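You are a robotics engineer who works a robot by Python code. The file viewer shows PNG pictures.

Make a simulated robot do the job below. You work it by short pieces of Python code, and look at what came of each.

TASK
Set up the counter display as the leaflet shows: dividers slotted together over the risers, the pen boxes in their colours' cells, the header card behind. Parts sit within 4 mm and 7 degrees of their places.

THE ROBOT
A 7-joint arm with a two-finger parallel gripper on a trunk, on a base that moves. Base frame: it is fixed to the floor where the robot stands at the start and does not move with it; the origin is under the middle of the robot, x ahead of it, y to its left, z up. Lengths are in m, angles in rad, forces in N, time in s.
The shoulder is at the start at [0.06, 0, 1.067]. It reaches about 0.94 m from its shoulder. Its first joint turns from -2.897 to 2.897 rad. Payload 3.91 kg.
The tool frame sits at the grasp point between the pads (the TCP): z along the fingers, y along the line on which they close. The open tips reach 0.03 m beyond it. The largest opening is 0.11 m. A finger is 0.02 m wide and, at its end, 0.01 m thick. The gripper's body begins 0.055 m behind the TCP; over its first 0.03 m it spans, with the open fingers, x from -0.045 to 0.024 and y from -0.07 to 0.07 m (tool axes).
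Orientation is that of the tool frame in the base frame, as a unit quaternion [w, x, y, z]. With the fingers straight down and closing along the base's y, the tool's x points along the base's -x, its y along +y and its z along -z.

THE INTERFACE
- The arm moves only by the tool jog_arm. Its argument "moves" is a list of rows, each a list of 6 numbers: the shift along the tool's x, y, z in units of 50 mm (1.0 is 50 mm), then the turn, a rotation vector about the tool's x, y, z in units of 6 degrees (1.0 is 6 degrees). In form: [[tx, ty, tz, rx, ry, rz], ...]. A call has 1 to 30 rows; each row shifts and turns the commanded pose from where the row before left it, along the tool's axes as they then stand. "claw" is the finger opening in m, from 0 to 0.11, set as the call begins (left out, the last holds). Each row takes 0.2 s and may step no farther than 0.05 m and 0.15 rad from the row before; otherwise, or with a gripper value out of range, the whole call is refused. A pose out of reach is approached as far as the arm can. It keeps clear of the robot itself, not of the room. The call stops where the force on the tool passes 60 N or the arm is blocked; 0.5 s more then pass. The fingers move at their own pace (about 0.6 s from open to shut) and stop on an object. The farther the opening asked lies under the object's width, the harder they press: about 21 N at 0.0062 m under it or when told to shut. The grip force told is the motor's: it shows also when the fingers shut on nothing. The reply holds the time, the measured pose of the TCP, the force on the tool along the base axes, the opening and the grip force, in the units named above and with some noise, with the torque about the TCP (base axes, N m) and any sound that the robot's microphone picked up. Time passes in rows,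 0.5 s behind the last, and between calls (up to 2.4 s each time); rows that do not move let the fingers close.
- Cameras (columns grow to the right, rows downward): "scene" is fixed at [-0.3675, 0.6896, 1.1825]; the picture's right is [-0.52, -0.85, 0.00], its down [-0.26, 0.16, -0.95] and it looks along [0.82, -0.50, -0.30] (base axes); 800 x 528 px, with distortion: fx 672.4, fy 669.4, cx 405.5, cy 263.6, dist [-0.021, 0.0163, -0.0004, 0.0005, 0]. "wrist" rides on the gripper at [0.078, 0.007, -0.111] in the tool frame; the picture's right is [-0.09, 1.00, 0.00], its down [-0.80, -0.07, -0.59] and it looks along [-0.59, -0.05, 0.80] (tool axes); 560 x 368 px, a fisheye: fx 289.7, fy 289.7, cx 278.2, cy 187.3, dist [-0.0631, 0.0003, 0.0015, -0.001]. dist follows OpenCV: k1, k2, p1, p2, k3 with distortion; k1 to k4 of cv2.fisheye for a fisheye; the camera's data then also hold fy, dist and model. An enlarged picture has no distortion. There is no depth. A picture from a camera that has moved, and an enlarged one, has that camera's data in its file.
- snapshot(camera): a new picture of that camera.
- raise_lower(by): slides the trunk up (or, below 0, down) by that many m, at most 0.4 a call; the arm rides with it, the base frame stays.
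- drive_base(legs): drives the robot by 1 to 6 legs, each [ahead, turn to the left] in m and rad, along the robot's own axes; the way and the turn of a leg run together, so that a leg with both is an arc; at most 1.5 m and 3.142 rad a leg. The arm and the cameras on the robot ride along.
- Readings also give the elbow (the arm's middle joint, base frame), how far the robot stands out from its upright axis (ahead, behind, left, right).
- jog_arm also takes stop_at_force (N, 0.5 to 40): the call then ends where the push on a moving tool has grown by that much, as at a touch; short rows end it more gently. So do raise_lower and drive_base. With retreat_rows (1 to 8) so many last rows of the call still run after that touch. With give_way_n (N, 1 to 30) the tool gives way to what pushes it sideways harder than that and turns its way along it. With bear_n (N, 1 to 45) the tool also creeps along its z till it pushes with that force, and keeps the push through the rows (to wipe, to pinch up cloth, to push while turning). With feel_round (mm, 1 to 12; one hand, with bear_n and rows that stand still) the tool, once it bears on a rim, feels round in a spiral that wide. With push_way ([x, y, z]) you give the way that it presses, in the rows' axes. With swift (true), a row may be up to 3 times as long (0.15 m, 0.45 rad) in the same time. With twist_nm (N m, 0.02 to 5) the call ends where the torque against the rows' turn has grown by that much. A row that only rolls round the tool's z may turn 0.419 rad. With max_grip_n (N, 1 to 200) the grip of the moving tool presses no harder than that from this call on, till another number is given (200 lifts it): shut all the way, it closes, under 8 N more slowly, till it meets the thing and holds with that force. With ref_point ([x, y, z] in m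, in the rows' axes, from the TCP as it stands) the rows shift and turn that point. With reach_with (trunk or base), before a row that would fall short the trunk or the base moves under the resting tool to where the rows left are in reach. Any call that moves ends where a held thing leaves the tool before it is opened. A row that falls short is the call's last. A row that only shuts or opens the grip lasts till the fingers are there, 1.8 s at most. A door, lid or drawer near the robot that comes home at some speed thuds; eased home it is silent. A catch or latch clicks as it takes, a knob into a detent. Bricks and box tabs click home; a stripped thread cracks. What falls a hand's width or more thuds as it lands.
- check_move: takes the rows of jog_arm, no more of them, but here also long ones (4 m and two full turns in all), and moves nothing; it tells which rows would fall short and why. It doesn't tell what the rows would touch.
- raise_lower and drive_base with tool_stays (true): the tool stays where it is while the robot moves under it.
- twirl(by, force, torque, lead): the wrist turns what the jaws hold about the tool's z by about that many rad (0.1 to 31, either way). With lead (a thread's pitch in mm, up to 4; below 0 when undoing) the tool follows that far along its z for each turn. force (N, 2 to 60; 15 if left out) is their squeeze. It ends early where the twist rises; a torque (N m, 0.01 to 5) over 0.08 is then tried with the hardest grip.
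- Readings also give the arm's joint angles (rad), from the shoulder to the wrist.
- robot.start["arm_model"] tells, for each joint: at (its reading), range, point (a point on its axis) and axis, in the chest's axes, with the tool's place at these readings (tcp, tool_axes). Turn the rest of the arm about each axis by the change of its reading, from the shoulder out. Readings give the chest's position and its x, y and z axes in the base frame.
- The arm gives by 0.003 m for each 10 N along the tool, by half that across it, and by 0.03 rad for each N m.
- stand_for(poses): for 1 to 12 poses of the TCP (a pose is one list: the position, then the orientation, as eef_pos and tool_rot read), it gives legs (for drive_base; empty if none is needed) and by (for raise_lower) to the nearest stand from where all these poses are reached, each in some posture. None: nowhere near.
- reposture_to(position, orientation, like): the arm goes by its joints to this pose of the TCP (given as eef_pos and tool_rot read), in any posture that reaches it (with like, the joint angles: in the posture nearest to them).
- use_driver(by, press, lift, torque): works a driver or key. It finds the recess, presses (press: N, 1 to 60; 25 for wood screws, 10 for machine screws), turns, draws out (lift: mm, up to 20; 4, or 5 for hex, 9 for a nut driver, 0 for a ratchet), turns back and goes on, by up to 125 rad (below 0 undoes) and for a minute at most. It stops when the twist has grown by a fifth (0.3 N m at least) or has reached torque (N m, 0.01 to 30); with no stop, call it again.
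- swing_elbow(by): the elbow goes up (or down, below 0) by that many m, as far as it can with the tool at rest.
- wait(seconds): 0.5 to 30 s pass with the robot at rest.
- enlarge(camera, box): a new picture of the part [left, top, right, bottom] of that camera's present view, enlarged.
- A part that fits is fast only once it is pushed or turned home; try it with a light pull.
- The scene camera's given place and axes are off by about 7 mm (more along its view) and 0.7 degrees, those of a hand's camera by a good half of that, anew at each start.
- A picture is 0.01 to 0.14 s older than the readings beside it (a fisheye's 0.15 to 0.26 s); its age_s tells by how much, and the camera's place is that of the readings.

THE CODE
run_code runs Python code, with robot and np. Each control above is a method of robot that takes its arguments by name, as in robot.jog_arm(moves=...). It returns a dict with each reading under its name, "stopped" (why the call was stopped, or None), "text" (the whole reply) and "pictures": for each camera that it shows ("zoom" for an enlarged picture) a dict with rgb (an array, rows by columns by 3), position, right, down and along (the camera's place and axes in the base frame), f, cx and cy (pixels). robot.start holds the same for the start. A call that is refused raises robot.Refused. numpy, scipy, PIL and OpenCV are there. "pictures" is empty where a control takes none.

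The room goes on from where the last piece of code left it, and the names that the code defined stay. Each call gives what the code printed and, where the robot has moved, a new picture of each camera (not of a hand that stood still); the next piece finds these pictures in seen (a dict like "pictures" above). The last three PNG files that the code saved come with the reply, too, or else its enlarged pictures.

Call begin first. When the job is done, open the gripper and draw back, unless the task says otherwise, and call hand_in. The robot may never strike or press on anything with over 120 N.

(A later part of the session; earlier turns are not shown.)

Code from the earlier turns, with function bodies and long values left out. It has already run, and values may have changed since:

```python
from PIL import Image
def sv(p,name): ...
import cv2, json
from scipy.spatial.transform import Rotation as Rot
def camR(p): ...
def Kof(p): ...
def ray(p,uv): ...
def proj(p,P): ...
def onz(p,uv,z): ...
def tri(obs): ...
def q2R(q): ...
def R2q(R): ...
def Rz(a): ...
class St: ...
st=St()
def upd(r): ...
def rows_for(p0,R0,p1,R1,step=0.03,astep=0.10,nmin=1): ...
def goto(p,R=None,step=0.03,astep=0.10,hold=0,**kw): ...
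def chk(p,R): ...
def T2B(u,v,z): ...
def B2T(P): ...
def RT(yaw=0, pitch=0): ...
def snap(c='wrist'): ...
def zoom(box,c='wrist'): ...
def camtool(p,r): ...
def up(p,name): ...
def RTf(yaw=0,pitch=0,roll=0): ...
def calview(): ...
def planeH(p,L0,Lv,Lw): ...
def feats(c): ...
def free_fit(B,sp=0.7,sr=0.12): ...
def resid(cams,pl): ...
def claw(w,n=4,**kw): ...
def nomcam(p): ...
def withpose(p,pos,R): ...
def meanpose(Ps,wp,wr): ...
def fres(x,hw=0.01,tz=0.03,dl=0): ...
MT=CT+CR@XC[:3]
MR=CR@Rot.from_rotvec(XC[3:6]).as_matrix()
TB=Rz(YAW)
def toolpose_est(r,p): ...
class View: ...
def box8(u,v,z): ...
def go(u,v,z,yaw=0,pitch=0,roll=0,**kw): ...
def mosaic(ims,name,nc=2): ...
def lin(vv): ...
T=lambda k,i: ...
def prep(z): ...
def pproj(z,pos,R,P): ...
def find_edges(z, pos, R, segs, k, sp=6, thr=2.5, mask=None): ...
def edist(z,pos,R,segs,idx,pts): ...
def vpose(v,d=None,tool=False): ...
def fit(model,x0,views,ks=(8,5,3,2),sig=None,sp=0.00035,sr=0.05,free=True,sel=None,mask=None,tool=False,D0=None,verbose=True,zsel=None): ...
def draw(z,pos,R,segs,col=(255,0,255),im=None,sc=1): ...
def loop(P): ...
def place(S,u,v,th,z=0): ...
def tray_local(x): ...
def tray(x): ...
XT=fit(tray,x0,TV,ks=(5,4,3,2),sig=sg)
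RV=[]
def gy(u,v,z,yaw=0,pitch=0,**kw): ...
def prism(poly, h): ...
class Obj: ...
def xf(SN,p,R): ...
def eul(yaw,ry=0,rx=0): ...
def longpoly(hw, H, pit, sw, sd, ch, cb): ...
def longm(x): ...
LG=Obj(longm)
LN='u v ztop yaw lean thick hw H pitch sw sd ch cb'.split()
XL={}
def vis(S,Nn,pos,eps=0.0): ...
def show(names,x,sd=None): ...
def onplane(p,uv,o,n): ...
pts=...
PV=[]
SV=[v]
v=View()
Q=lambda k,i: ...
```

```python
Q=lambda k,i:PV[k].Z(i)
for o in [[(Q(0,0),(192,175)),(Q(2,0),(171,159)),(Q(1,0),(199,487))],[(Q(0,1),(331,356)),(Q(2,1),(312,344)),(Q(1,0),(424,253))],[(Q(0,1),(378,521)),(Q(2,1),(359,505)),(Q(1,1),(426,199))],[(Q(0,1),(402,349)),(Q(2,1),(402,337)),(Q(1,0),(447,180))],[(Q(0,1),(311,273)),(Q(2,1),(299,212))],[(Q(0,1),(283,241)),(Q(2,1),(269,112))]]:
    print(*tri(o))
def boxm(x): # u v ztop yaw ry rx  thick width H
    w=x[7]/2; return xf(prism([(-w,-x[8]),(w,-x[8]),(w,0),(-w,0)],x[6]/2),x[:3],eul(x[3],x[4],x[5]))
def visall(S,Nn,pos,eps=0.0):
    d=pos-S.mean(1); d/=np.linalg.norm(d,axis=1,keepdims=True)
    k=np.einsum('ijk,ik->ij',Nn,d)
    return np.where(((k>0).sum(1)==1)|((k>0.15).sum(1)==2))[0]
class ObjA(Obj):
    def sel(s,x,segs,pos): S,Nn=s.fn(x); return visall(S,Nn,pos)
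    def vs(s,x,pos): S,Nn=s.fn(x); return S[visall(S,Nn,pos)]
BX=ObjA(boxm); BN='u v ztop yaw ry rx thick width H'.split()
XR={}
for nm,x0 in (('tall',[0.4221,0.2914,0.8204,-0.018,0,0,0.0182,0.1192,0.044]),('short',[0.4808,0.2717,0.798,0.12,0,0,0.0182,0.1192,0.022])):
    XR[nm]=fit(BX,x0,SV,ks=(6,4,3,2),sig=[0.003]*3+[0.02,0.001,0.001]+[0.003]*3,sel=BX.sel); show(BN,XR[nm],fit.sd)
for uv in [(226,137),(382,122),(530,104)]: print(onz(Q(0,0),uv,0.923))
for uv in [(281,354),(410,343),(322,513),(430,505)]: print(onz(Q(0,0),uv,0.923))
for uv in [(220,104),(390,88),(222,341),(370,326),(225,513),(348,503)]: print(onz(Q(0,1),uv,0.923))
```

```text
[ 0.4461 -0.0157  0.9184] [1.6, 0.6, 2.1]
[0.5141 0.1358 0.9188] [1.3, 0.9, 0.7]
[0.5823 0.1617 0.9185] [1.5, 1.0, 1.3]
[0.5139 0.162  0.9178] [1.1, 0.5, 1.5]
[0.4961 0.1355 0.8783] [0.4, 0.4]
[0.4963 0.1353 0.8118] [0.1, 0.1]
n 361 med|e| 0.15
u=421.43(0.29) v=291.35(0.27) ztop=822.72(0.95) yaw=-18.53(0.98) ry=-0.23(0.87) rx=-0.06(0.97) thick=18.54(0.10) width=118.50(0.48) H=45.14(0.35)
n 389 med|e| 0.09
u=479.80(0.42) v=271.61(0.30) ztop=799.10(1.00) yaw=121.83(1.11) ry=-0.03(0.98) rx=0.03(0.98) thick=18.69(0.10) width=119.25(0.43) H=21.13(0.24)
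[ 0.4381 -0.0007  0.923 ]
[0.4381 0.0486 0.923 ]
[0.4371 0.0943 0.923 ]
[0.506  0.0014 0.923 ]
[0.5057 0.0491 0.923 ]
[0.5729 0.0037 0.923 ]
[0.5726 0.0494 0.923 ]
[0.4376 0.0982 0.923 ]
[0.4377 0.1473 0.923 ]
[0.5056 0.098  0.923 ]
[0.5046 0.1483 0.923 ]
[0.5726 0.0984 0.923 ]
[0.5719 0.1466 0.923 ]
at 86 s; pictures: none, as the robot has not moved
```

```python
COL=[['red','red','blue','black'],['blue','green','blue','red'],['black','green','black','green']]
PEN={}
for i in range(3):
    for j in range(4): PEN[i,j]=np.array([0.4380+0.068*i,-0.0015+0.05*j,0.919,0.005,0,0,0.0182,0.0265,0.105])
def occl(boxes,skip=None):
    def m(P3,pos):
        ok=np.ones(len(P3),bool)
        for k,x in boxes.items():
            if k==skip: continue
            R=eul(x[3],x[4],x[5]); o=(pos-x[:3])@R; d=(P3-pos)@R
            lo=np.array([-x[6]/2-0.001,-x[7]/2-0.001,-x[8]]); hi=np.array([x[6]/2+0.001,x[7]/2+0.001,0.001])
            t1=(lo-o)/d; t2=(hi-o)/d; tn=np.minimum(t1,t2).max(1); tf=np.maximum(t1,t2).min(1)
            ok&=~((tn<tf)&(tn<1)&(tf>0))
        return ok
    return m
def penm(x):
    S,Nn=boxm(x); keep=np.array([not(abs(a[2]-b[2])<0.02 and a[2]<x[2]-0.05) for a,b in S]); return S[keep],Nn[keep]
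PB=ObjA(penm)
def allpens(x):
    SS=[penm(np.r_[x[4+5*n:6+5*n],x[0],x[6+5*n:9+5*n],x[1],x[2],0.10]) for n in range(12)]
    return np.concatenate([s[0] for s in SS]),np.concatenate([s[1] for s in SS])
# common pose corrections from a rigid grid first
def grid(x):
    SS=[]
    for i in range(3):
        for j in range(4):
            p=x[:3]+eul(x[3])@[x[4]*i,x[5]*j,0]; SS.append(penm(np.r_[p,x[3],0,0,x[6],x[7],0.10]))
    return np.concatenate([s[0] for s in SS]),np.concatenate([s[1] for s in SS])
GR=ObjA(grid)
def shrunk(b): 
    return {k:np.r_[x[:2],x[2]-0.002,x[3:6],x[6]-0.005,x[7]-0.005,x[8]] for k,x in b.items()}
xg=fit(GR,[0.438,-0.0015,0.919,0.005,0.068,0.05,0.0182,0.0265],PV,ks=(8,6,4,3),sig=[0.003]*3+[0.02]+[0.002]*4,sel=GR.sel,mask=occl(shrunk(PEN)))
show('u v z yaw du dv th w'.split(),xg,fit.sd); DP=fit.D.copy(); print(np.c_[DP[:,:3]*1000,np.degrees(DP[:,3:])].round(2))
mosaic([draw(PV[i].z[j],*vpose(PV[i],DP[i]),GR.vs(xg,vpose(PV[i])[0])) for i,j in ((0,0),(0,1),(1,0),(2,1))],'o.png')
```

```text
n 3400 med|e| 0.25
u=437.51(0.24) v=-2.65(0.39) z=919.11(0.61) yaw=5.83(0.54) du=68.20(0.16) dv=50.18(0.12) th=17.96(0.05) w=26.47(0.07)
[[-0.69 -0.16 -0.42  0.    0.08 -0.01]
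 [ 0.42  0.14  0.36 -0.01 -0.06  0.05]
 [ 0.28  0.04  0.05  0.01  0.   -0.01]]
at 86 s; pictures: o.png
```

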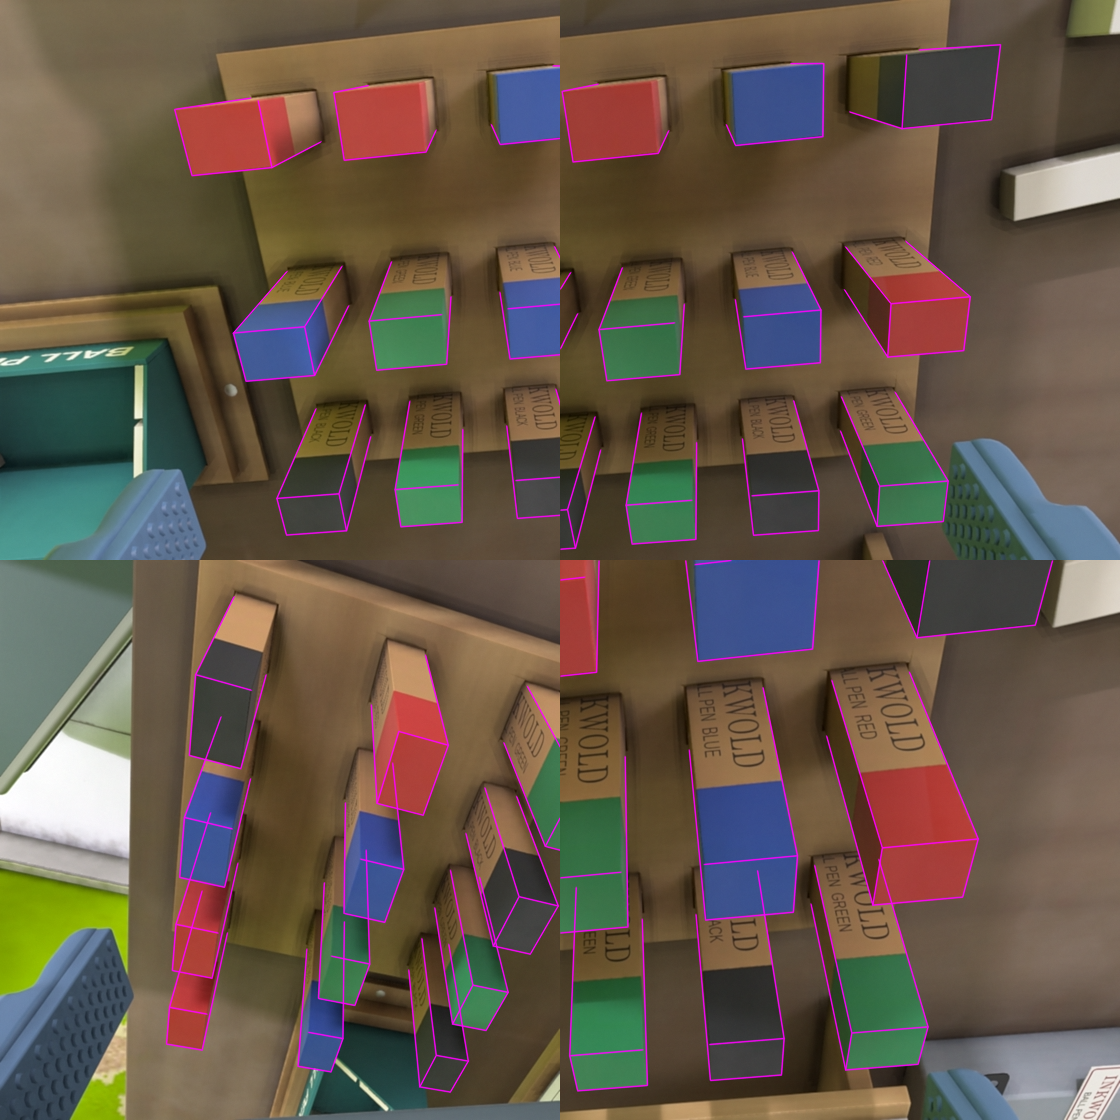

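```python
gy(0.50,-0.05,1.10,0,0)
gy(0.52,-0.16,1.05,-65,0); claw(0.02,5)
sc=snap('scene')
def sT(p):
    q=dict(p); q['position']=TB.T@p['position']
    for k in ('right','down','along'): q[k]=TB.T@p[k]
    return q
uv=proj(sT(sc),[0.52,-0.16,1.16]); print(uv)
zs=sT(zoom([uv[0]-110,max(0,uv[1]-90),uv[0]+110,uv[1]+110],'scene'))
im=zs['rgb'].copy()
for y in (-0.07,0,0.07):
    a,b=proj(zs,[B2T(st.p+st.R@[0,y,0.03]),B2T(st.p+st.R@[0,y,-0.25])]); cv2.line(im,tuple(a.astype(int).tolist()),tuple(b.astype(int).tolist()),(255,0,255),1)
Image.fromarray(im).save('o.png'); print(zs['f'],np.linalg.norm(zs['position']-[0.52,-0.16,1.16]))
```

```text
[400.7525  70.269 ]
1942.9 1.0351961561012477
at 92 s; pictures: scene, wrist, o.png
```

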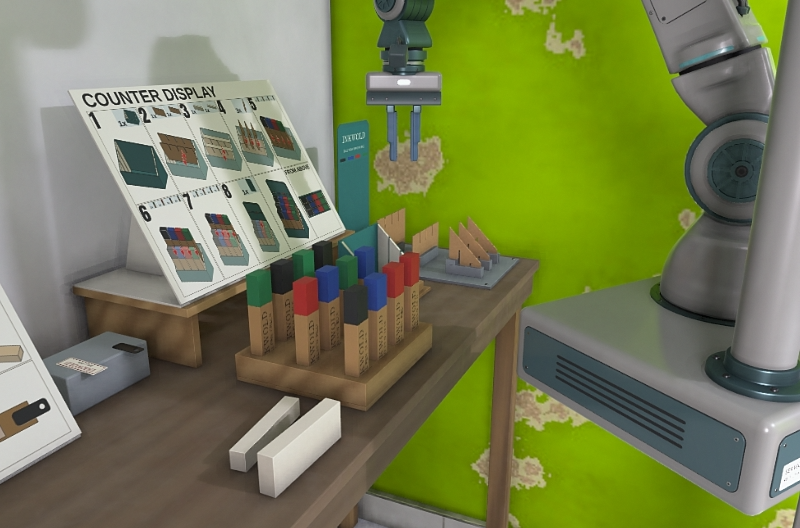

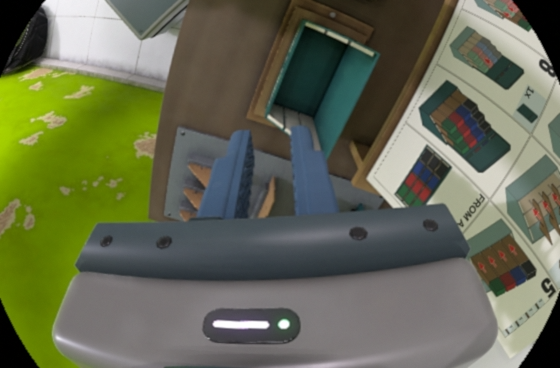

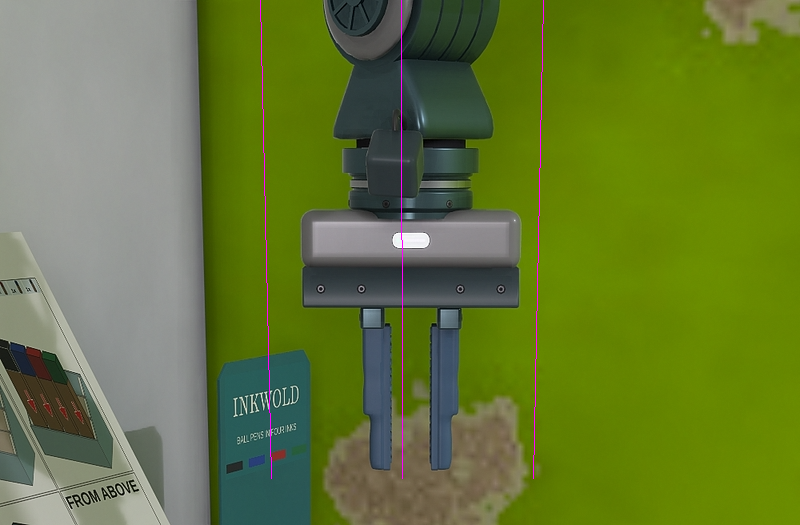

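```python
claw(0.11)
gy(0.60,-0.33,1.12,-70,0); v=View(); HV=[v]
v.zoom(box8((0.725,0.735),(-0.455,-0.325),(0.95,1.06))); v.zoom(box8((0.725,0.735),(-0.455,-0.325),(0.785,0.95)))
gy(0.60,-0.37,1.13,0,25); v=View(); HV.append(v)
v.zoom(box8((0.725,0.735),(-0.455,-0.325),(0.95,1.06))); v.zoom(box8((0.725,0.735),(-0.455,-0.325),(0.785,0.95)))
mosaic(HV[0].z+HV[1].z,'h.png')
Y0=0.33
for P in [(0.655,-0.3906,0.885),(0.655,-0.3906,0.94),(0.655,-0.3906,1.02),(0.73,-0.3906,1.06),(0.73,-0.3906,1.11)]:
    print(P,chk(T2B(*P),RT(-90+Y0)))
```

```text
(0.655, -0.3906, 0.885) every row is in reach
(0.655, -0.3906, 0.94) every row is in reach
(0.655, -0.3906, 1.02) every row is in reach
(0.73, -0.3906, 1.06) would fall short: row 5, 6 (row 5: the arm is stretched; short by 0.02 m and 0.209 rad; no clear posture reaches the last pose from here; it does with the base 0.2 m ahead and 0.0 to the left; with reach_with the robot looks for a place from which the rows are in reach)
(0.73, -0.3906, 1.11) would fall short: row 4, 5, 6 (row 4: the arm is stretched; short by 0.004 m and 0.035 rad; no clear posture reaches the last pose from here; it does with the base 0.2 m ahead and 0.0 to the left; with reach_with the robot looks for a place from which the rows are in reach)
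at 100 s; pictures: scene, wrist, h.png
```

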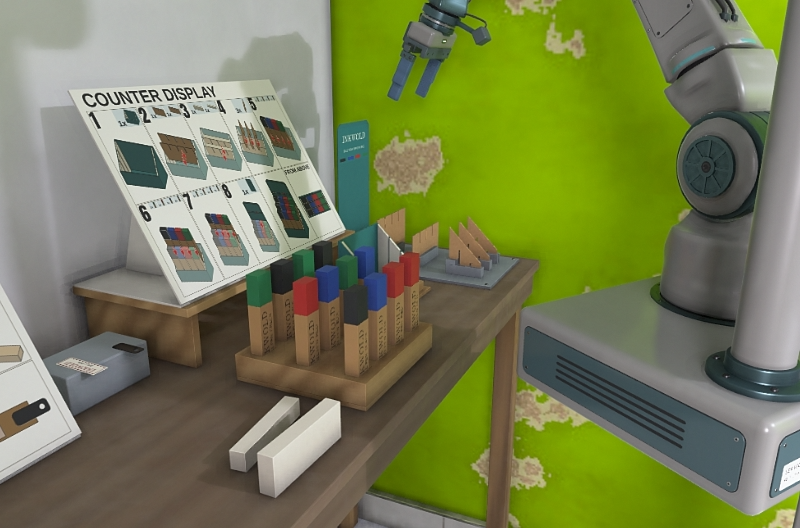

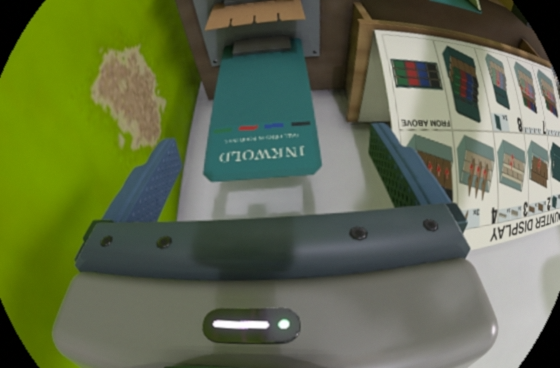

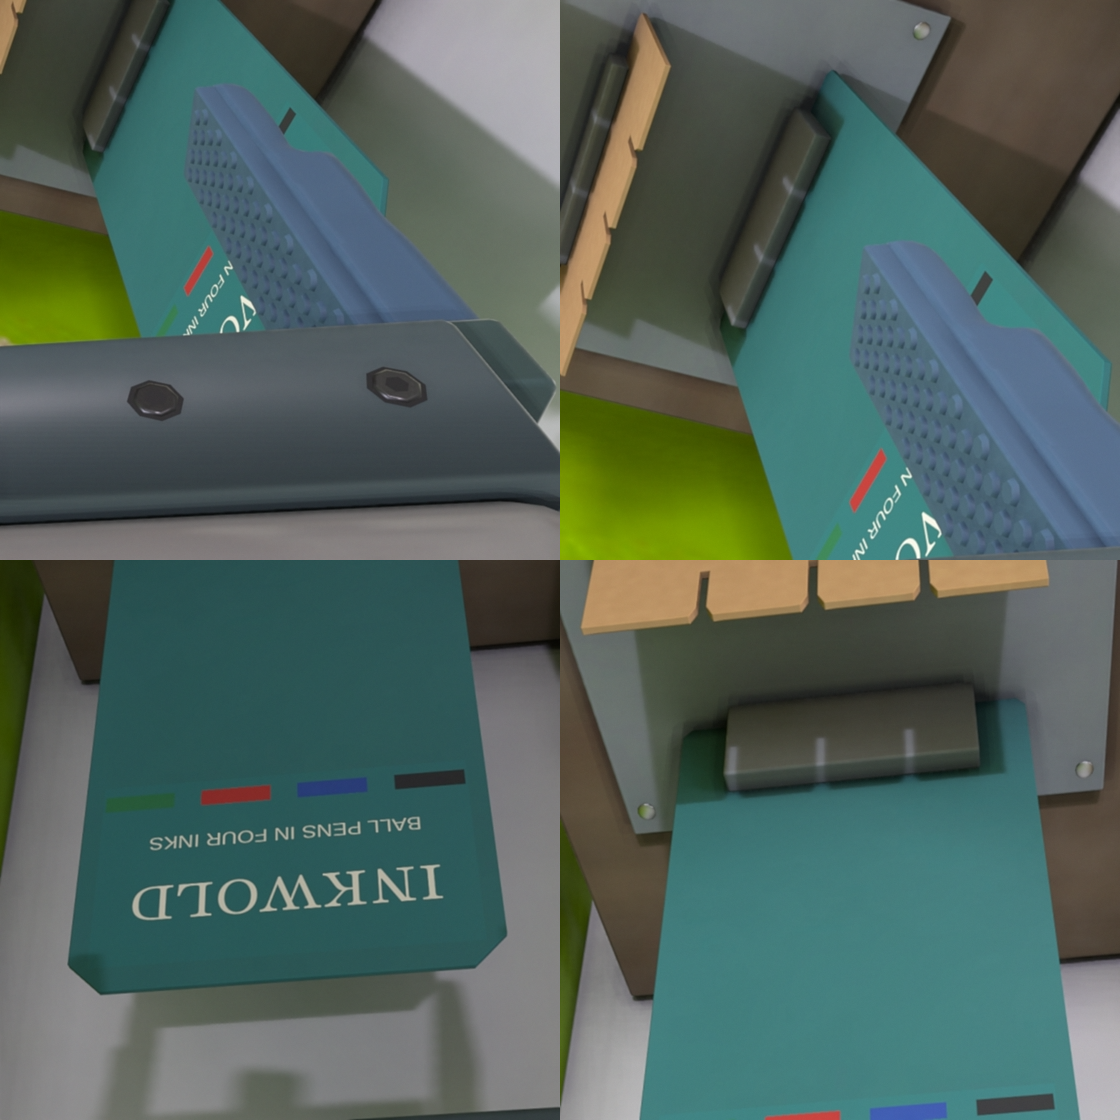

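```python
print(*tri([(HV[0].Z(0),(388,179)),(HV[1].Z(0),(507,375))]))
print(*tri([(HV[0].Z(1),(274,71)),(HV[1].Z(1),(465,142))]))
print(onplane(HV[1].Z(0),[(507,375),(475,406),(102,433),(68,404)],[0.7295,0,0],[1,0,0]))
def headm(x): # u v ztop yaw lean thick hw H ct cb
    hw,H,ct,cb=x[6:10]
    return xf(prism([(-hw+cb,-H),(hw-cb,-H),(hw,-H+cb),(hw,-ct),(hw-ct,0),(-hw+ct,0),(-hw,-ct),(-hw,-H+cb)],x[5]/2),x[:3],eul(x[3],x[4]))
HD=Obj(headm); HN='u v ztop yaw lean thick hw H ct cb'.split()
p1=onplane(HV[1].Z(0),[(475,406),(102,433)],[0.7305,0,0],[1,0,0]).mean(0)
XH=fit(HD,[0.730,-0.3905,p1[2],0.0058,0,0.002,0.0636,p1[2]-0.786,0.012,0.002],HV+RV[:2]+RV[3:],ks=(8,6,4,3,2),sig=[0.003]*3+[0.02,0.02,0.0003]+[0.003]*4,sel=HD.sel); show(HN,XH,fit.sd)
mosaic([draw(HV[i].z[j],*vpose(HV[i],fit.D[i]),HD.vs(XH,vpose(HV[i])[0])) for i,j in ((0,1),(1,0))],'o.png')
```

```text
[ 0.7375 -0.3269  1.0401] [0.3, 0.3]
[ 0.7399 -0.327   0.7878] [0.9, 0.9]
[[ 0.7295 -0.3277  1.045 ]
 [ 0.7295 -0.3374  1.0543]
 [ 0.7295 -0.4402  1.0548]
 [ 0.7295 -0.4507  1.0445]]
n 489 med|e| 0.29
u=728.75(0.66) v=-389.04(0.28) ztop=1054.99(0.43) yaw=8.13(2.26) lean=-1.28(2.02) thick=1.97(0.29) hw=61.18(0.17) H=265.90(0.87) ct=9.51(0.22) cb=2.00(3.00)
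at 100 s; pictures: o.png
```

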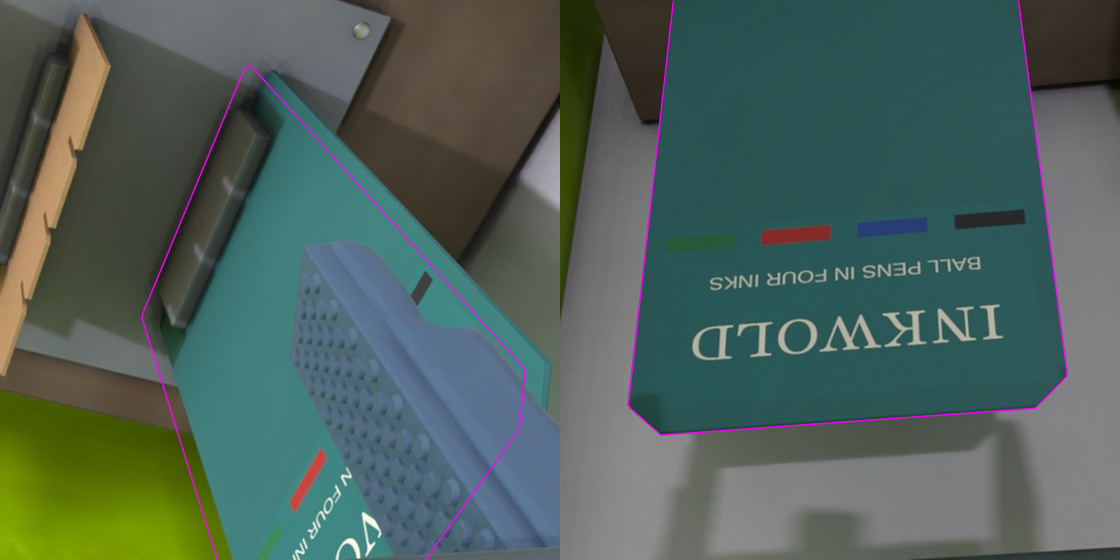

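```python
p1=onplane(HV[1].Z(0),[(475,406),(102,433)],[0.7395,0,0],[1,0,0]).mean(0)
XH=fit(HD,[0.739,-0.3905,p1[2],0.0058,0,0.002,0.0636,p1[2]-0.786,0.010,0.002],HV+RV[:2]+RV[3:],ks=(8,6,4,3,2),sig=[0.003]*3+[0.02,0.02,0.0003]+[0.003]*4,sel=HD.sel); show(HN,XH,fit.sd)
YT=np.degrees(XT[2]); print(YT)
claw(0.02)
gy(0.60,-0.37,1.10,-45,0)
gy(0.63,-0.3906,1.0,-90+YT,0)
gy(0.655,-0.3906,0.93,-90+YT,0,step=0.02)
v=View(); v.zoom(box8((0.65,0.66),(-0.455,-0.325),(0.785,0.875)))
v.zoom(box8((0.65,0.66),(-0.36,-0.325),(0.785,0.875)))
x=fit(LG,XL['tall'],[v],ks=(5,3,2),sig=[0.002,0.002,0.0005,0.003,0.005]+[1e-6]*8,sel=LG.sel,free=False); show(LN,x,fit.sd); print(v.tp)
mosaic([draw(z,*vpose(v),LG.vs(x,vpose(v)[0])) for z in v.z],'o.png')
```

```text
n 529 med|e| 0.22
u=737.03(0.59) v=-390.12(0.28) ztop=1049.86(0.42) yaw=5.41(1.97) lean=-9.01(1.55) thick=2.15(0.26) hw=63.35(0.15) H=268.37(0.78) ct=9.89(0.22) cb=2.00(3.00)
0.33100672057798436
n 260 med|e| 0.32
u=654.91(0.04) v=-390.54(0.08) ztop=872.83(0.46) yaw=5.23(0.73) lean=-3.11(0.70) thick=1.85(0.00) hw=63.66(0.00) H=84.35(0.00) pitch=30.71(0.00) sw=2.76(0.00) sd=20.75(0.00) ch=1.83(0.00) cb=2.00(0.00)
[ 0.6542 -0.3897  0.9307]
at 106 s; pictures: scene, wrist, o.png
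```

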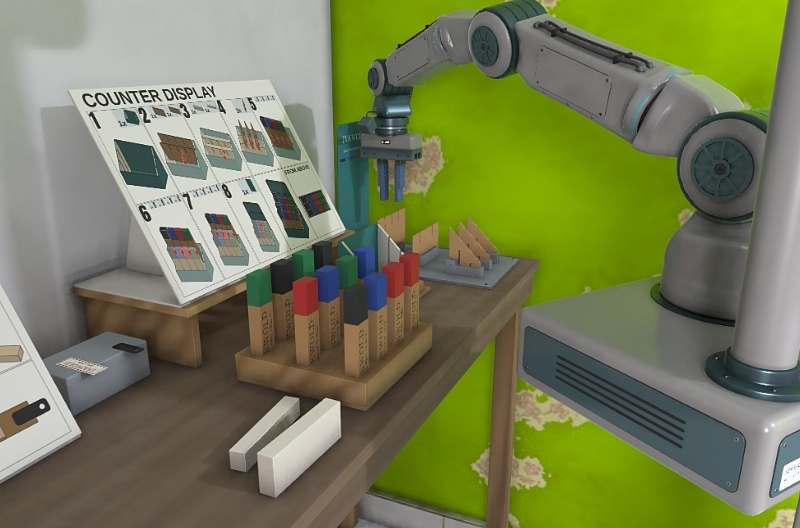

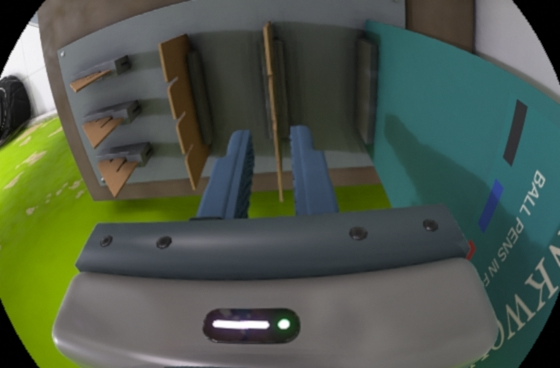

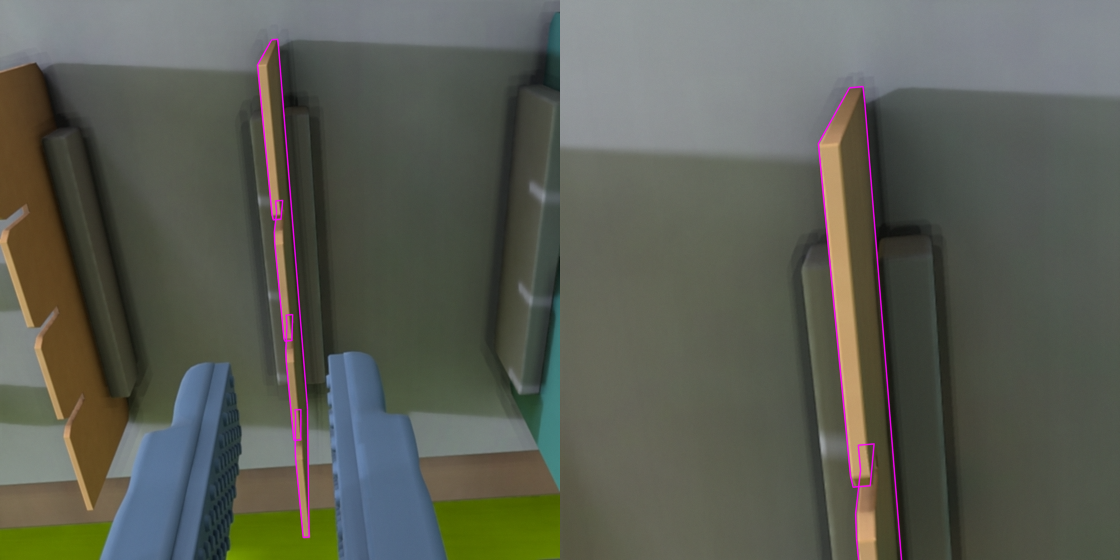

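```python
def Fm(r=None):
    r=r or st.r; f=r.get('mean force',r['ft_force']); return B2T(f).round(2)
def rep(tag=''):
    r=st.r; print(tag,'cmd',B2T(st.p),'meas',B2T(st.mp),'F',Fm(),'Tq',B2T(r['ft_torque']).round(2),'gap',r['finger_gap'],'gf',r['gripper_force'],'stop',r['stopped'], [l for l in r['text'].split('\n') if 'sound' in l.lower() or 'heard' in l.lower()])
gy(0.6556,-0.3913,0.879,-90+YT,0,step=0.008,stop_at_force=4,hold=3); rep('down')
claw(0.008,4); rep('near')
claw(0.0,6); rep('shut'); print(st.r['text'])
```

```text
down cmd [ 0.6556 -0.3913  0.879 ] meas [ 0.6557 -0.3903  0.879 ] F [ 0.12 -0.32 -0.28] Tq [-0.02 -0.02  0.  ] gap 0.0203 gf 0.1 stop None []
near cmd [ 0.6556 -0.3913  0.879 ] meas [ 0.6559 -0.3903  0.8789] F [ 0.26  0.12 -0.19] Tq [ 0.02 -0.   -0.02] gap 0.0084 gf 0.1 stop None []
shut cmd [ 0.6556 -0.3913  0.879 ] meas [ 0.6545 -0.3903  0.8796] F [0.33 0.11 0.09] Tq [ 0.    0.   -0.04] gap 0.0015 gf 20.5 stop None []
t: 112.0
eef_pos: [0.7609, 0.0424, 0.8796]
tool_rot: [0.001, 0.466, 0.885, -0.002]
ft_force: [0.4, 0.1, -0.5]
mean force: [0.21, 0.28, 0.09]
ft_torque: [0.0, 0.0, -0.04]
finger_gap: 0.0015
gripper_force: 20.5
joint angles: [-0.155, 1.178, -0.257, 0.791, 0.25, 1.196, 0.934]
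elbow: [0.4217, 0.0488, 1.1791]
joints allow a turn about the tool's z of: [2.269, -4.189]
trunk travel left (down, up): [-0.512, 0.098]
robot x, y, heading: [-0.0018, -0.0029, -0.003]
stands out: [0.822, 0.25, 0.275, 0.258]
chest position: [0.0005, 0.0003, 1.0666]
chest axes: [[1.0, 0.0, -0.0001], [0.0, 1.0, -0.0001], [0.0001, 0.0001, 1.0]]
at 112 s; pictures: scene, wrist
```

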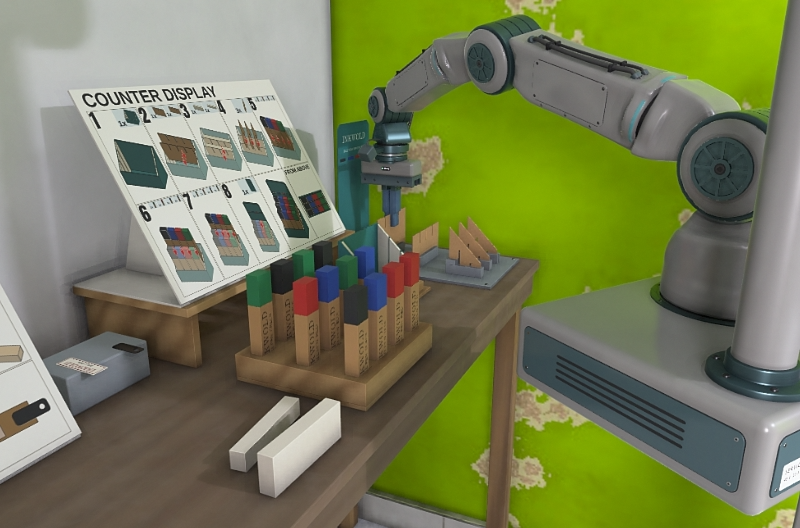

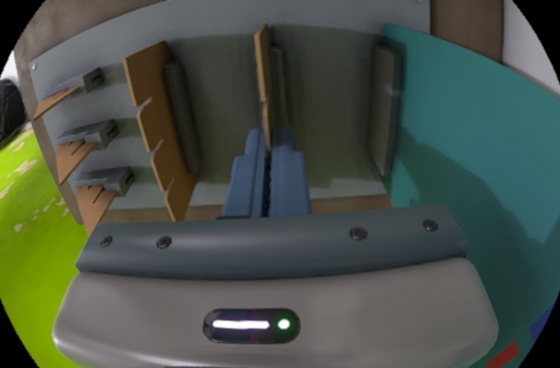

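```python
YL=-90+YT
gy(0.6556,-0.3913,0.915,YL,0,step=0.006,stop_at_force=6,hold=3); rep('lift')
if not st.r['stopped']:
    gy(0.65,-0.3913,0.98,YL,0,step=0.02)
    gy(0.575,-0.3913,1.01,YL,0,step=0.02)
    def TL(a,b=0): return place([[a,b,0]],*XT[:3])[0]
    A2=(XT[8]+XT[9])/2; A1=(XT[6]+XT[7])/2
    p=TL(A2); print(p)
    gy(p[0],p[1],1.01,YL,0,step=0.025); 
    gy(p[0],p[1],0.985,YL,0,step=0.01,stop_at_force=3,hold=3); rep('above')
    v=View()
    v.zoom(box8((0.56,0.59),(-0.105,-0.088),(0.87,0.98)),10); v.zoom(box8((0.56,0.59),(-0.225,-0.205),(0.87,0.90)),10); v.zoom(box8((0.53,0.60),(-0.225,-0.088),(0.83,0.9)),5)
    mosaic(v.z,'o.png')
```

```text
lift cmd [ 0.6556 -0.3913  0.915 ] meas [ 0.6569 -0.3908  0.9154] F [-0.    0.42 -0.15] Tq [-0.01  0.03  0.02] gap 0.0015 gf 21.6 stop None []
[ 0.5749 -0.1562  0.    ]
above cmd [ 0.5749 -0.1562  0.985 ] meas [ 0.5735 -0.156   0.9843] F [0.1  0.17 0.  ] Tq [-0.    0.01 -0.01] gap 0.0012 gf 20.9 stop None []
at 122 s; pictures: scene, wrist, o.png
```

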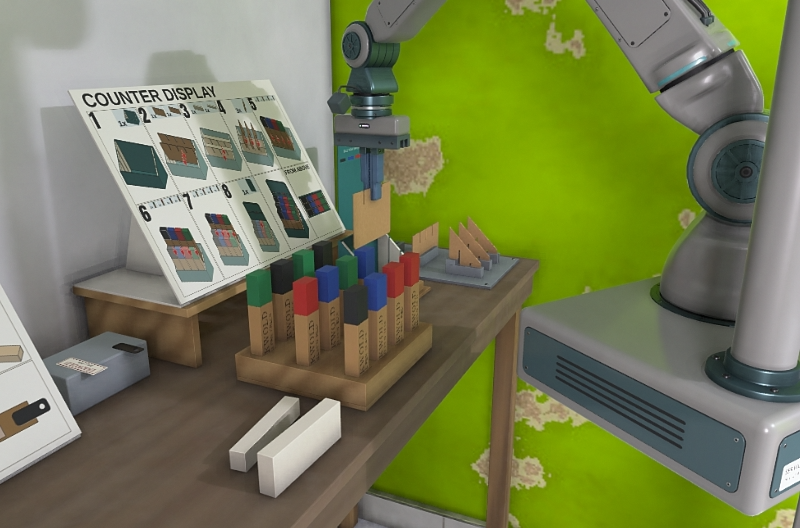

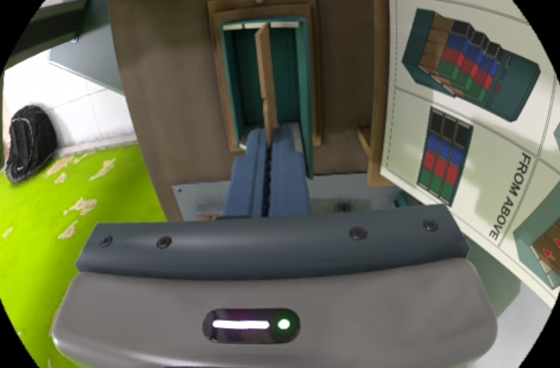

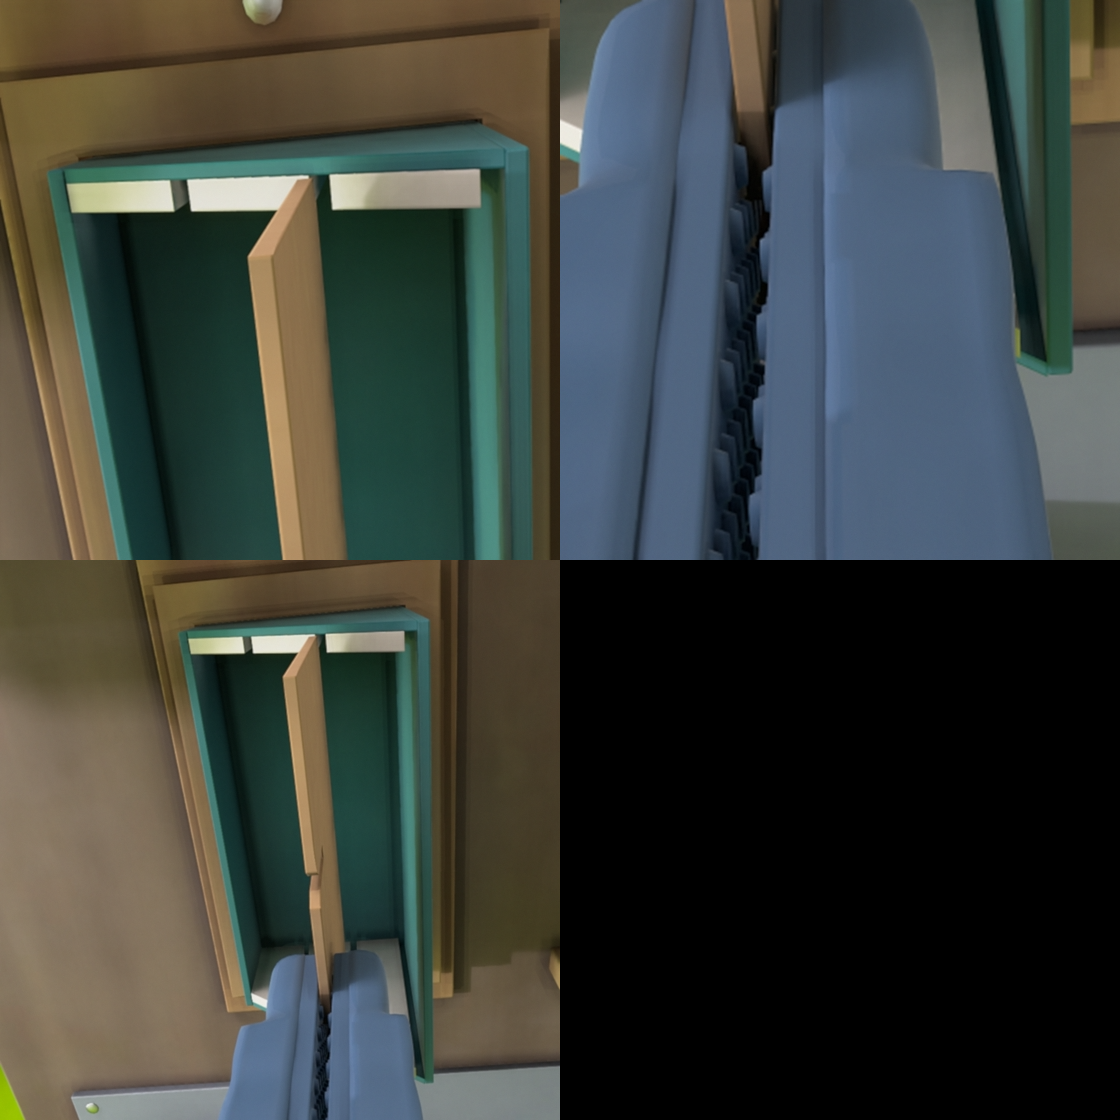

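```python
def boxmask(boxes):
    def m(P3,pos):
        ok=np.ones(len(P3),bool)
        for c,R,h in boxes:
            o=(pos-c)@R; d=(P3-pos)@R; d=np.where(abs(d)<1e-9,1e-9,d)
            t1=(-h-o)/d; t2=(h-o)/d; tn=np.minimum(t1,t2).max(1); tf=np.maximum(t1,t2).min(1)
            ok&=~((tn<tf)&(tn<1)&(tf>0))
        return ok
    return m
def handboxes(g,p=np.zeros(3),R=np.eye(3),m=0.0008):
    B=[((-0.0105,0,-0.08),(0.0355,0.058,0.0255))]
    for s in (-1,1):
        B+=[((0,s*(g/2+0.0056),0.015),(0.0102,0.005,0.015)),((0,s*(g/2+0.008),-0.028),(0.0102,0.0075,0.029))]
    return [(p+R@np.array(c),R,np.array(h)+m) for c,h in B]
class Held:
    # SN: prism in own frame (origin top centre); p0,R0: nominal pose in the tool frame
    def __init__(s,SN,p0,R0,sig,allv=False):
        s.SN=SN; s.p=np.array(p0,float); s.R=np.array(R0,float); s.sig=np.array(sig); s.allv=allv; s.p0=s.p.copy(); s.R0=s.R.copy(); s.x=np.zeros(6)
        P=SN[0].reshape(-1,3); s.lo,s.hi=P.min(0),P.max(0)
    def pose(s,x): return s.p0+s.R0@x[:3], s.R0@Rot.from_rotvec(x[3:6]).as_matrix()
    def fit(s,v,ks=(6,4,2,1.5),verbose=True,zsel=None):
        O=(ObjA if s.allv else Obj)(lambda x: xf(s.SN,*s.pose(x)))
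        s.x=fit(O,np.zeros(6),[v],ks=ks,sig=s.sig,sel=O.sel,free=False,tool=True,mask=boxmask(handboxes(v.r['finger_gap'])),verbose=verbose,zsel=zsel); s.p,s.R=s.pose(s.x); s.O=O
        if verbose: print('held',(s.x[:3]*1000).round(2),np.degrees(s.x[3:]).round(2),'sd',(fit.sd[:3]*1000).round(2),np.degrees(fit.sd[3:]).round(2))
    def box(s,tp,tR,m=0.0008):
        R=tR@s.R; return (tp+tR@s.p+R@((s.lo+s.hi)/2),R,(s.hi-s.lo)/2+m)
EXTRA=[]   # occluders inside the tray, table frame
def locate(v,held=None,model=None,ks=(6,4,2,1.5),verbose=True,sp=0.0008,sr=0.08):
    B=handboxes(v.r['finger_gap'],v.tp,v.tR,0.0012)+([held.box(v.tp,v.tR,0.0012)] if held else [])+EXTRA
    S=tray(XT) if model is None else model
    fit(lambda x:S,[0.],[v],ks=ks,mask=boxmask(B),sp=sp,sr=sr,verbose=verbose); d=fit.D[0]
    pos,R=vpose(v,d); tR=R@MR.T; tp=pos-tR@MT
    if verbose: print('cam delta',(d[:3]*1000).round(2),np.degrees(d[3:]).round(2))
    v.tp,v.tR=tp,tR
RTr=eul(XT[2]); PTr=np.array([XT[0],XT[1],0])
def intray(v,h):
    return RTr.T@(v.tp+v.tR@h.p-PTr), RTr.T@v.tR@h.R
def overlay(v,h,name='o.png',zs=None,S=None):
    ims=[]
    for z in (v.z if zs is None else [v.z[i] for i in zs]):
        im=draw(z,*vpose(v),tray(XT) if S is None else S,(0,255,255))
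        if h is not None: im=draw(z,MT,MR,h.O.vs(h.x,MT),im=im)
        ims.append(im)
    mosaic(ims,name)
RCT=np.array([[0,1,0],[1,0,0],[0,0,-1.]])
def longSN(x): return prism(longpoly(*x[6:13]),0.001)
xl=XL['tall'].copy(); xl[6:13]=[0.06365,0.0865,0.0307,0.0027,0.0215,0.002,0.002]
H=Held(longSN(xl),[0.0,0,0.0062],RCT,[0.0003,0.001,0.0007,0.003,0.01,0.01])
H.fit(v); locate(v,H); p,R=intray(v,H); print(p*1000,np.degrees(Rot.from_matrix(R).as_rotvec()))
print((p+np.array([[0,0.06365,-0.0865],[0,-0.06365,-0.0865]])@R.T)*1000, A2*1000)
overlay(v,H,zs=[0,2])
```

```text
n 172 med|e| 0.24
held [ 0.3   0.5  -0.15] [ 0.04 -0.11  0.08] sd [0.07 0.11 0.68] [0.1  0.04 0.05]
n 503 med|e| 0.35
cam delta [ 0.38 -0.59 -0.55] [ 0.04 -0.04 -0.02]
[ 42.4241   0.8411 978.1676] [0.2044 0.0052 0.1712]
[[ 42.2255  64.7989 891.8952]
 [ 42.606  -62.4997 891.4411]] 43.117060566709085
at 122 s; pictures: o.png
```

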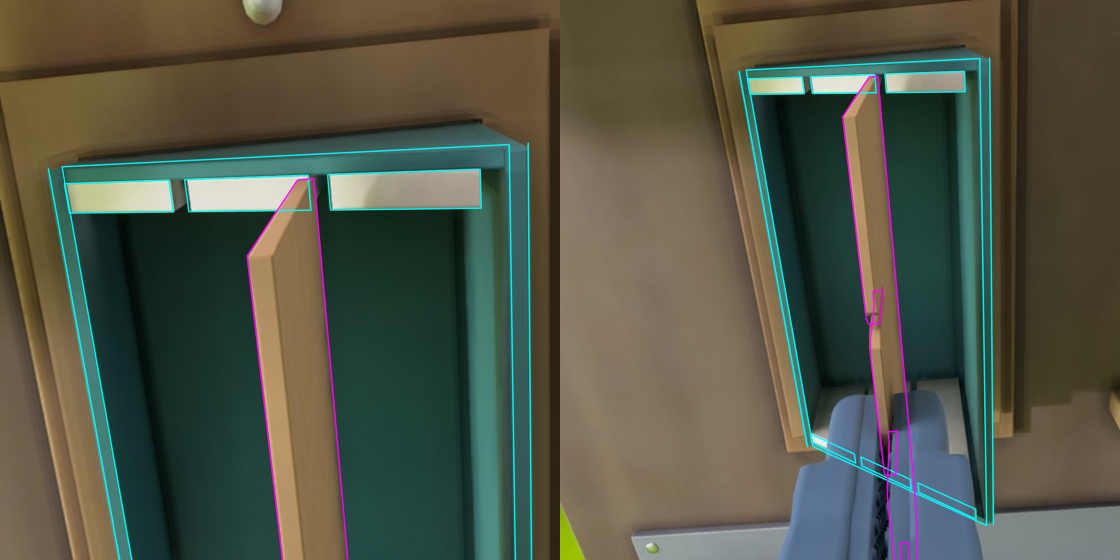

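```python
def correct(v,h,pt,Rt=np.eye(3),ref=np.zeros(3),gain=1.0,rgain=1.0,**kw):
    # bring point ref of the held part to pt (tray frame), orientation Rt
    tR=RTr@Rt@h.R.T
    dR=Rot.from_rotvec(rgain*Rot.from_matrix(tR@v.tR.T).as_rotvec()).as_matrix(); tR=dR@v.tR
    tp=PTr+RTr@np.array(pt)-tR@(h.p+h.R@np.array(ref))
    cp,cR=TB.T@st.p,TB.T@st.R
    kw.setdefault('step',0.005); kw.setdefault('hold',2)
    return goto(TB@(cp+(tp-v.tp)),TB@dR@cR,**kw)
def look_long(h,a,Hh,refit=True,verbose=False):
    v=View(0)
    u=XT[0]+a; zt=v.tp[2]
    v.zoom(box8((u-0.015,u+0.015),(-0.105,-0.088),(0.86,zt-0.005)),10); v.zoom(box8((0.53,0.60),(-0.225,-0.088),(0.83,0.9)),5)
    if refit: h.fit(v,verbose=verbose)
    locate(v,h,verbose=verbose); p,R=intray(v,h)
    c=(p+np.array([[0,0.06365,-Hh],[0,-0.06365,-Hh]])@R.T)*1000
    print('a near/far %.2f %.2f (want %.2f) b %.2f zbot %.1f %.1f'%(c[0,0],c[1,0],a*1000,c[:,1].mean(),c[0,2],c[1,2]),'rot',np.degrees(Rot.from_matrix(R).as_rotvec()).round(2),'held',(h.x[:3]*1000).round(2),'F',Fm())
    return v
Hh=0.0865
for i in range(3):
    correct(v,H,[A2,0,0.8805],ref=[0,0,-Hh],stop_at_force=3); v=look_long(H,A2,Hh)
overlay(v,H)
```

```text
a near/far 43.48 43.51 (want 43.12) b -0.12 zbot 880.1 880.7 rot [-0.29 -0.17  0.01] held [ 0.16  0.56 -0.15] F [-0.08 -0.09 -0.09]
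a near/far 43.61 43.59 (want 43.12) b 0.02 zbot 880.5 880.1 rot [ 0.18  0.07 -0.01] held [ 0.17  0.54 -0.13] F [-0.03 -0.27  0.04]
a near/far 42.67 42.71 (want 43.12) b -0.22 zbot 881.1 880.7 rot [0.15 0.05 0.02] held [ 0.17  0.55 -0.17] F [0.2  0.26 0.1 ]
at 124 s; pictures: scene, wrist, o.png
```

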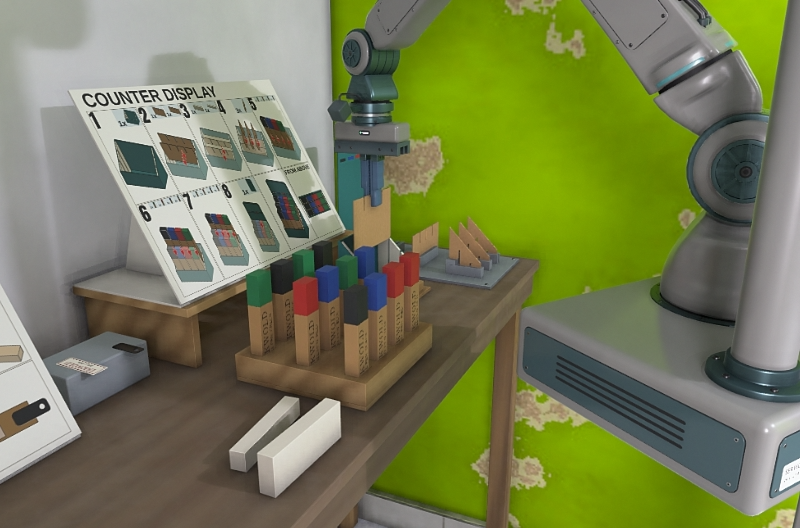

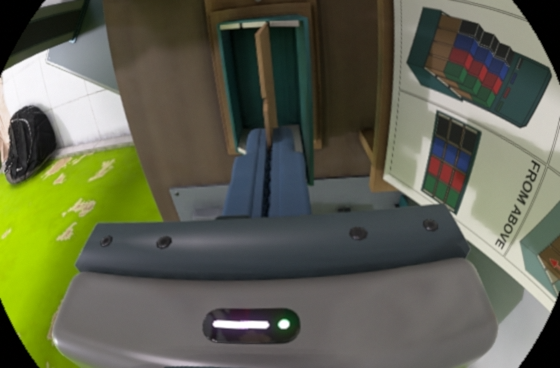

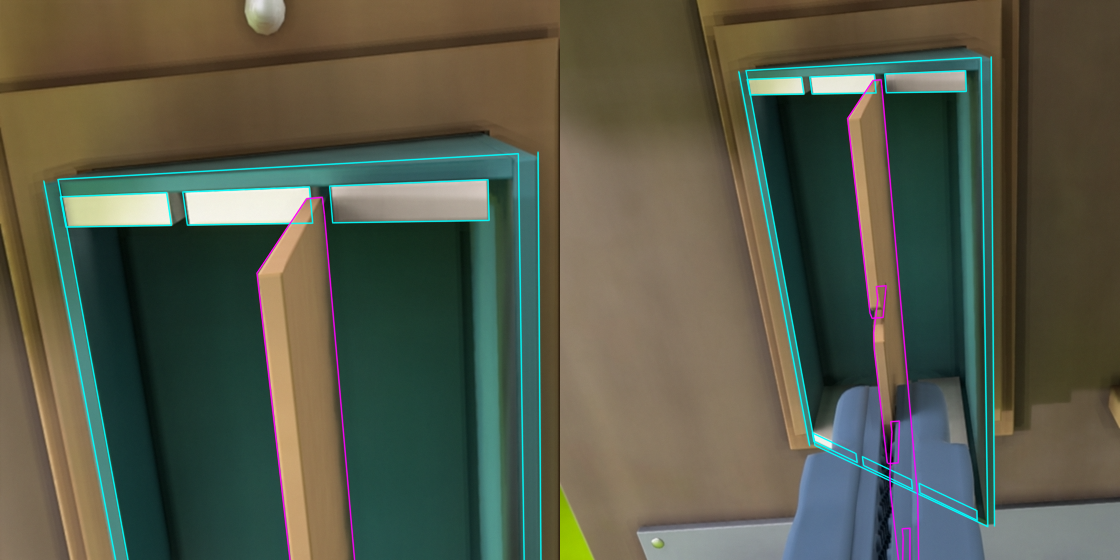

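```python
def rel(du=0,dv=0,dz=0,**kw):
    kw.setdefault('step',0.002); kw.setdefault('hold',3)
    return goto(st.p+TB@RTr@np.array([du,dv,dz]),**kw)
rel(0,0.0001,-0.0052,stop_at_force=2); rep(); v=look_long(H,A2,Hh)
overlay(v,H)
```

```text
STOPPED: stopped in row 3: the force on the tool changed by as much as was asked; the commanded pose now lies on the row's line, as far along as the tool got
 cmd [ 0.5743 -0.1571  0.9729] meas [ 0.5743 -0.1571  0.9729] F [ 0.05 -0.28  0.2 ] Tq [0.03 0.01 0.  ] gap 0.0012 gf 20.4 stop stopped in row 3: the force on the tool changed by as much as was asked; the commanded pose now lies on the row's line, as far along as the tool got []
a near/far 42.87 43.05 (want 43.12) b 0.08 zbot 880.1 879.5 rot [0.27 0.01 0.08] held [ 0.16  0.54 -0.16] F [ 0.05 -0.28  0.2 ]
at 125 s; pictures: scene, wrist, o.png
```

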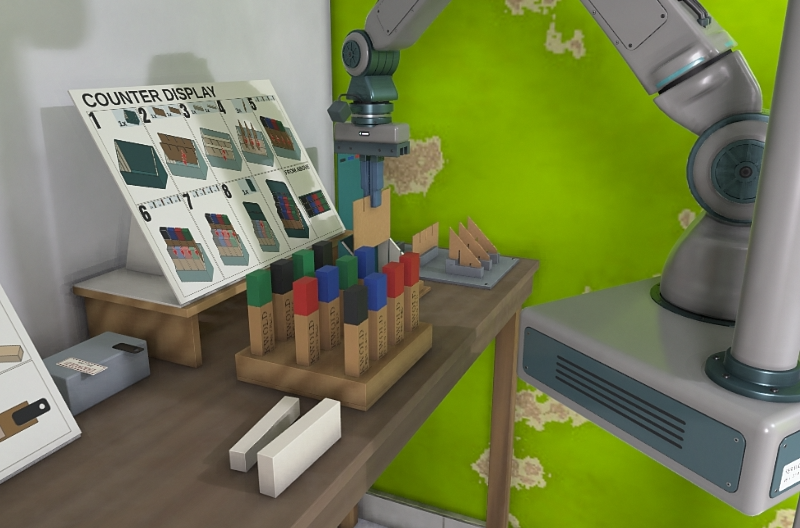

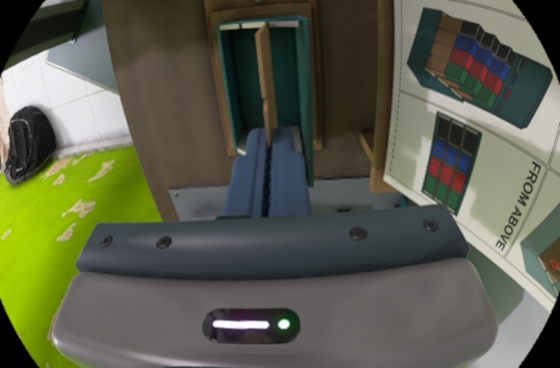

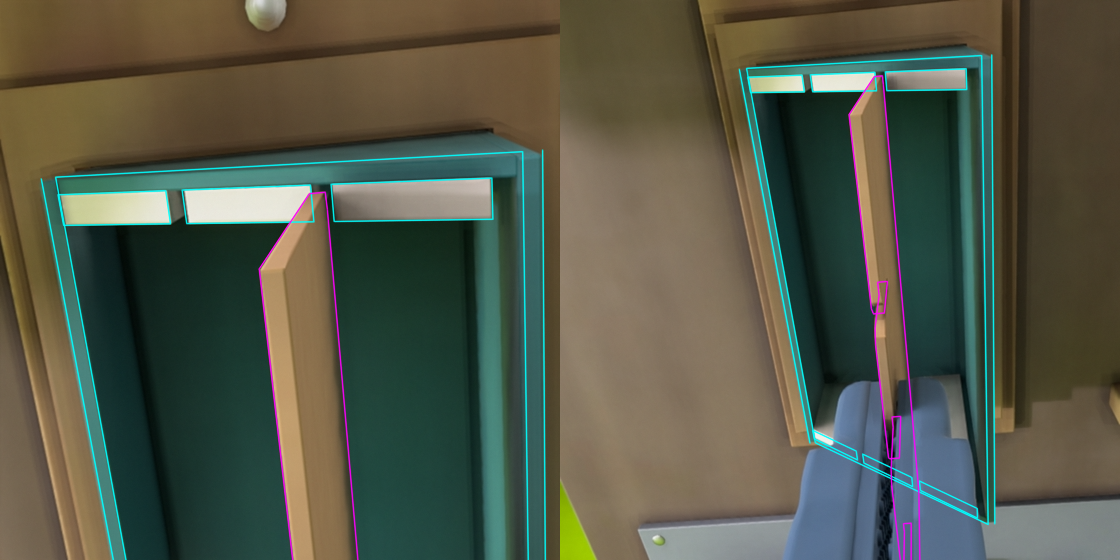

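```python
sc=sT(snap('scene')); uv=proj(sc,[0.575,-0.156,0.90]); print(uv)
z1=sT(zoom([330,175,410,270],'scene')); print(z1['f'],z1['rgb'].shape)
Image.fromarray(z1['rgb']).resize((z1['rgb'].shape[1]*2,z1['rgb'].shape[0]*2),Image.LANCZOS).save('o.png')
fs=[]
for i in range(6):
    r=robot.wait(seconds=0.5); fs.append(r['ft_force'])
print(np.array(fs))
```

```text
[369.3069 235.8406]
3694.2 (525, 800, 3)
[[ 1.1 -0.2  0.5]
 [-0.3 -0.5  0.9]
 [-0.2  0.6 -0.2]
 [-0.9 -0.2  0.1]
 [ 0.  -0.1  0. ]
 [ 0.   0.6  0. ]]
at 129 s; pictures: scene, wrist, o.png
```

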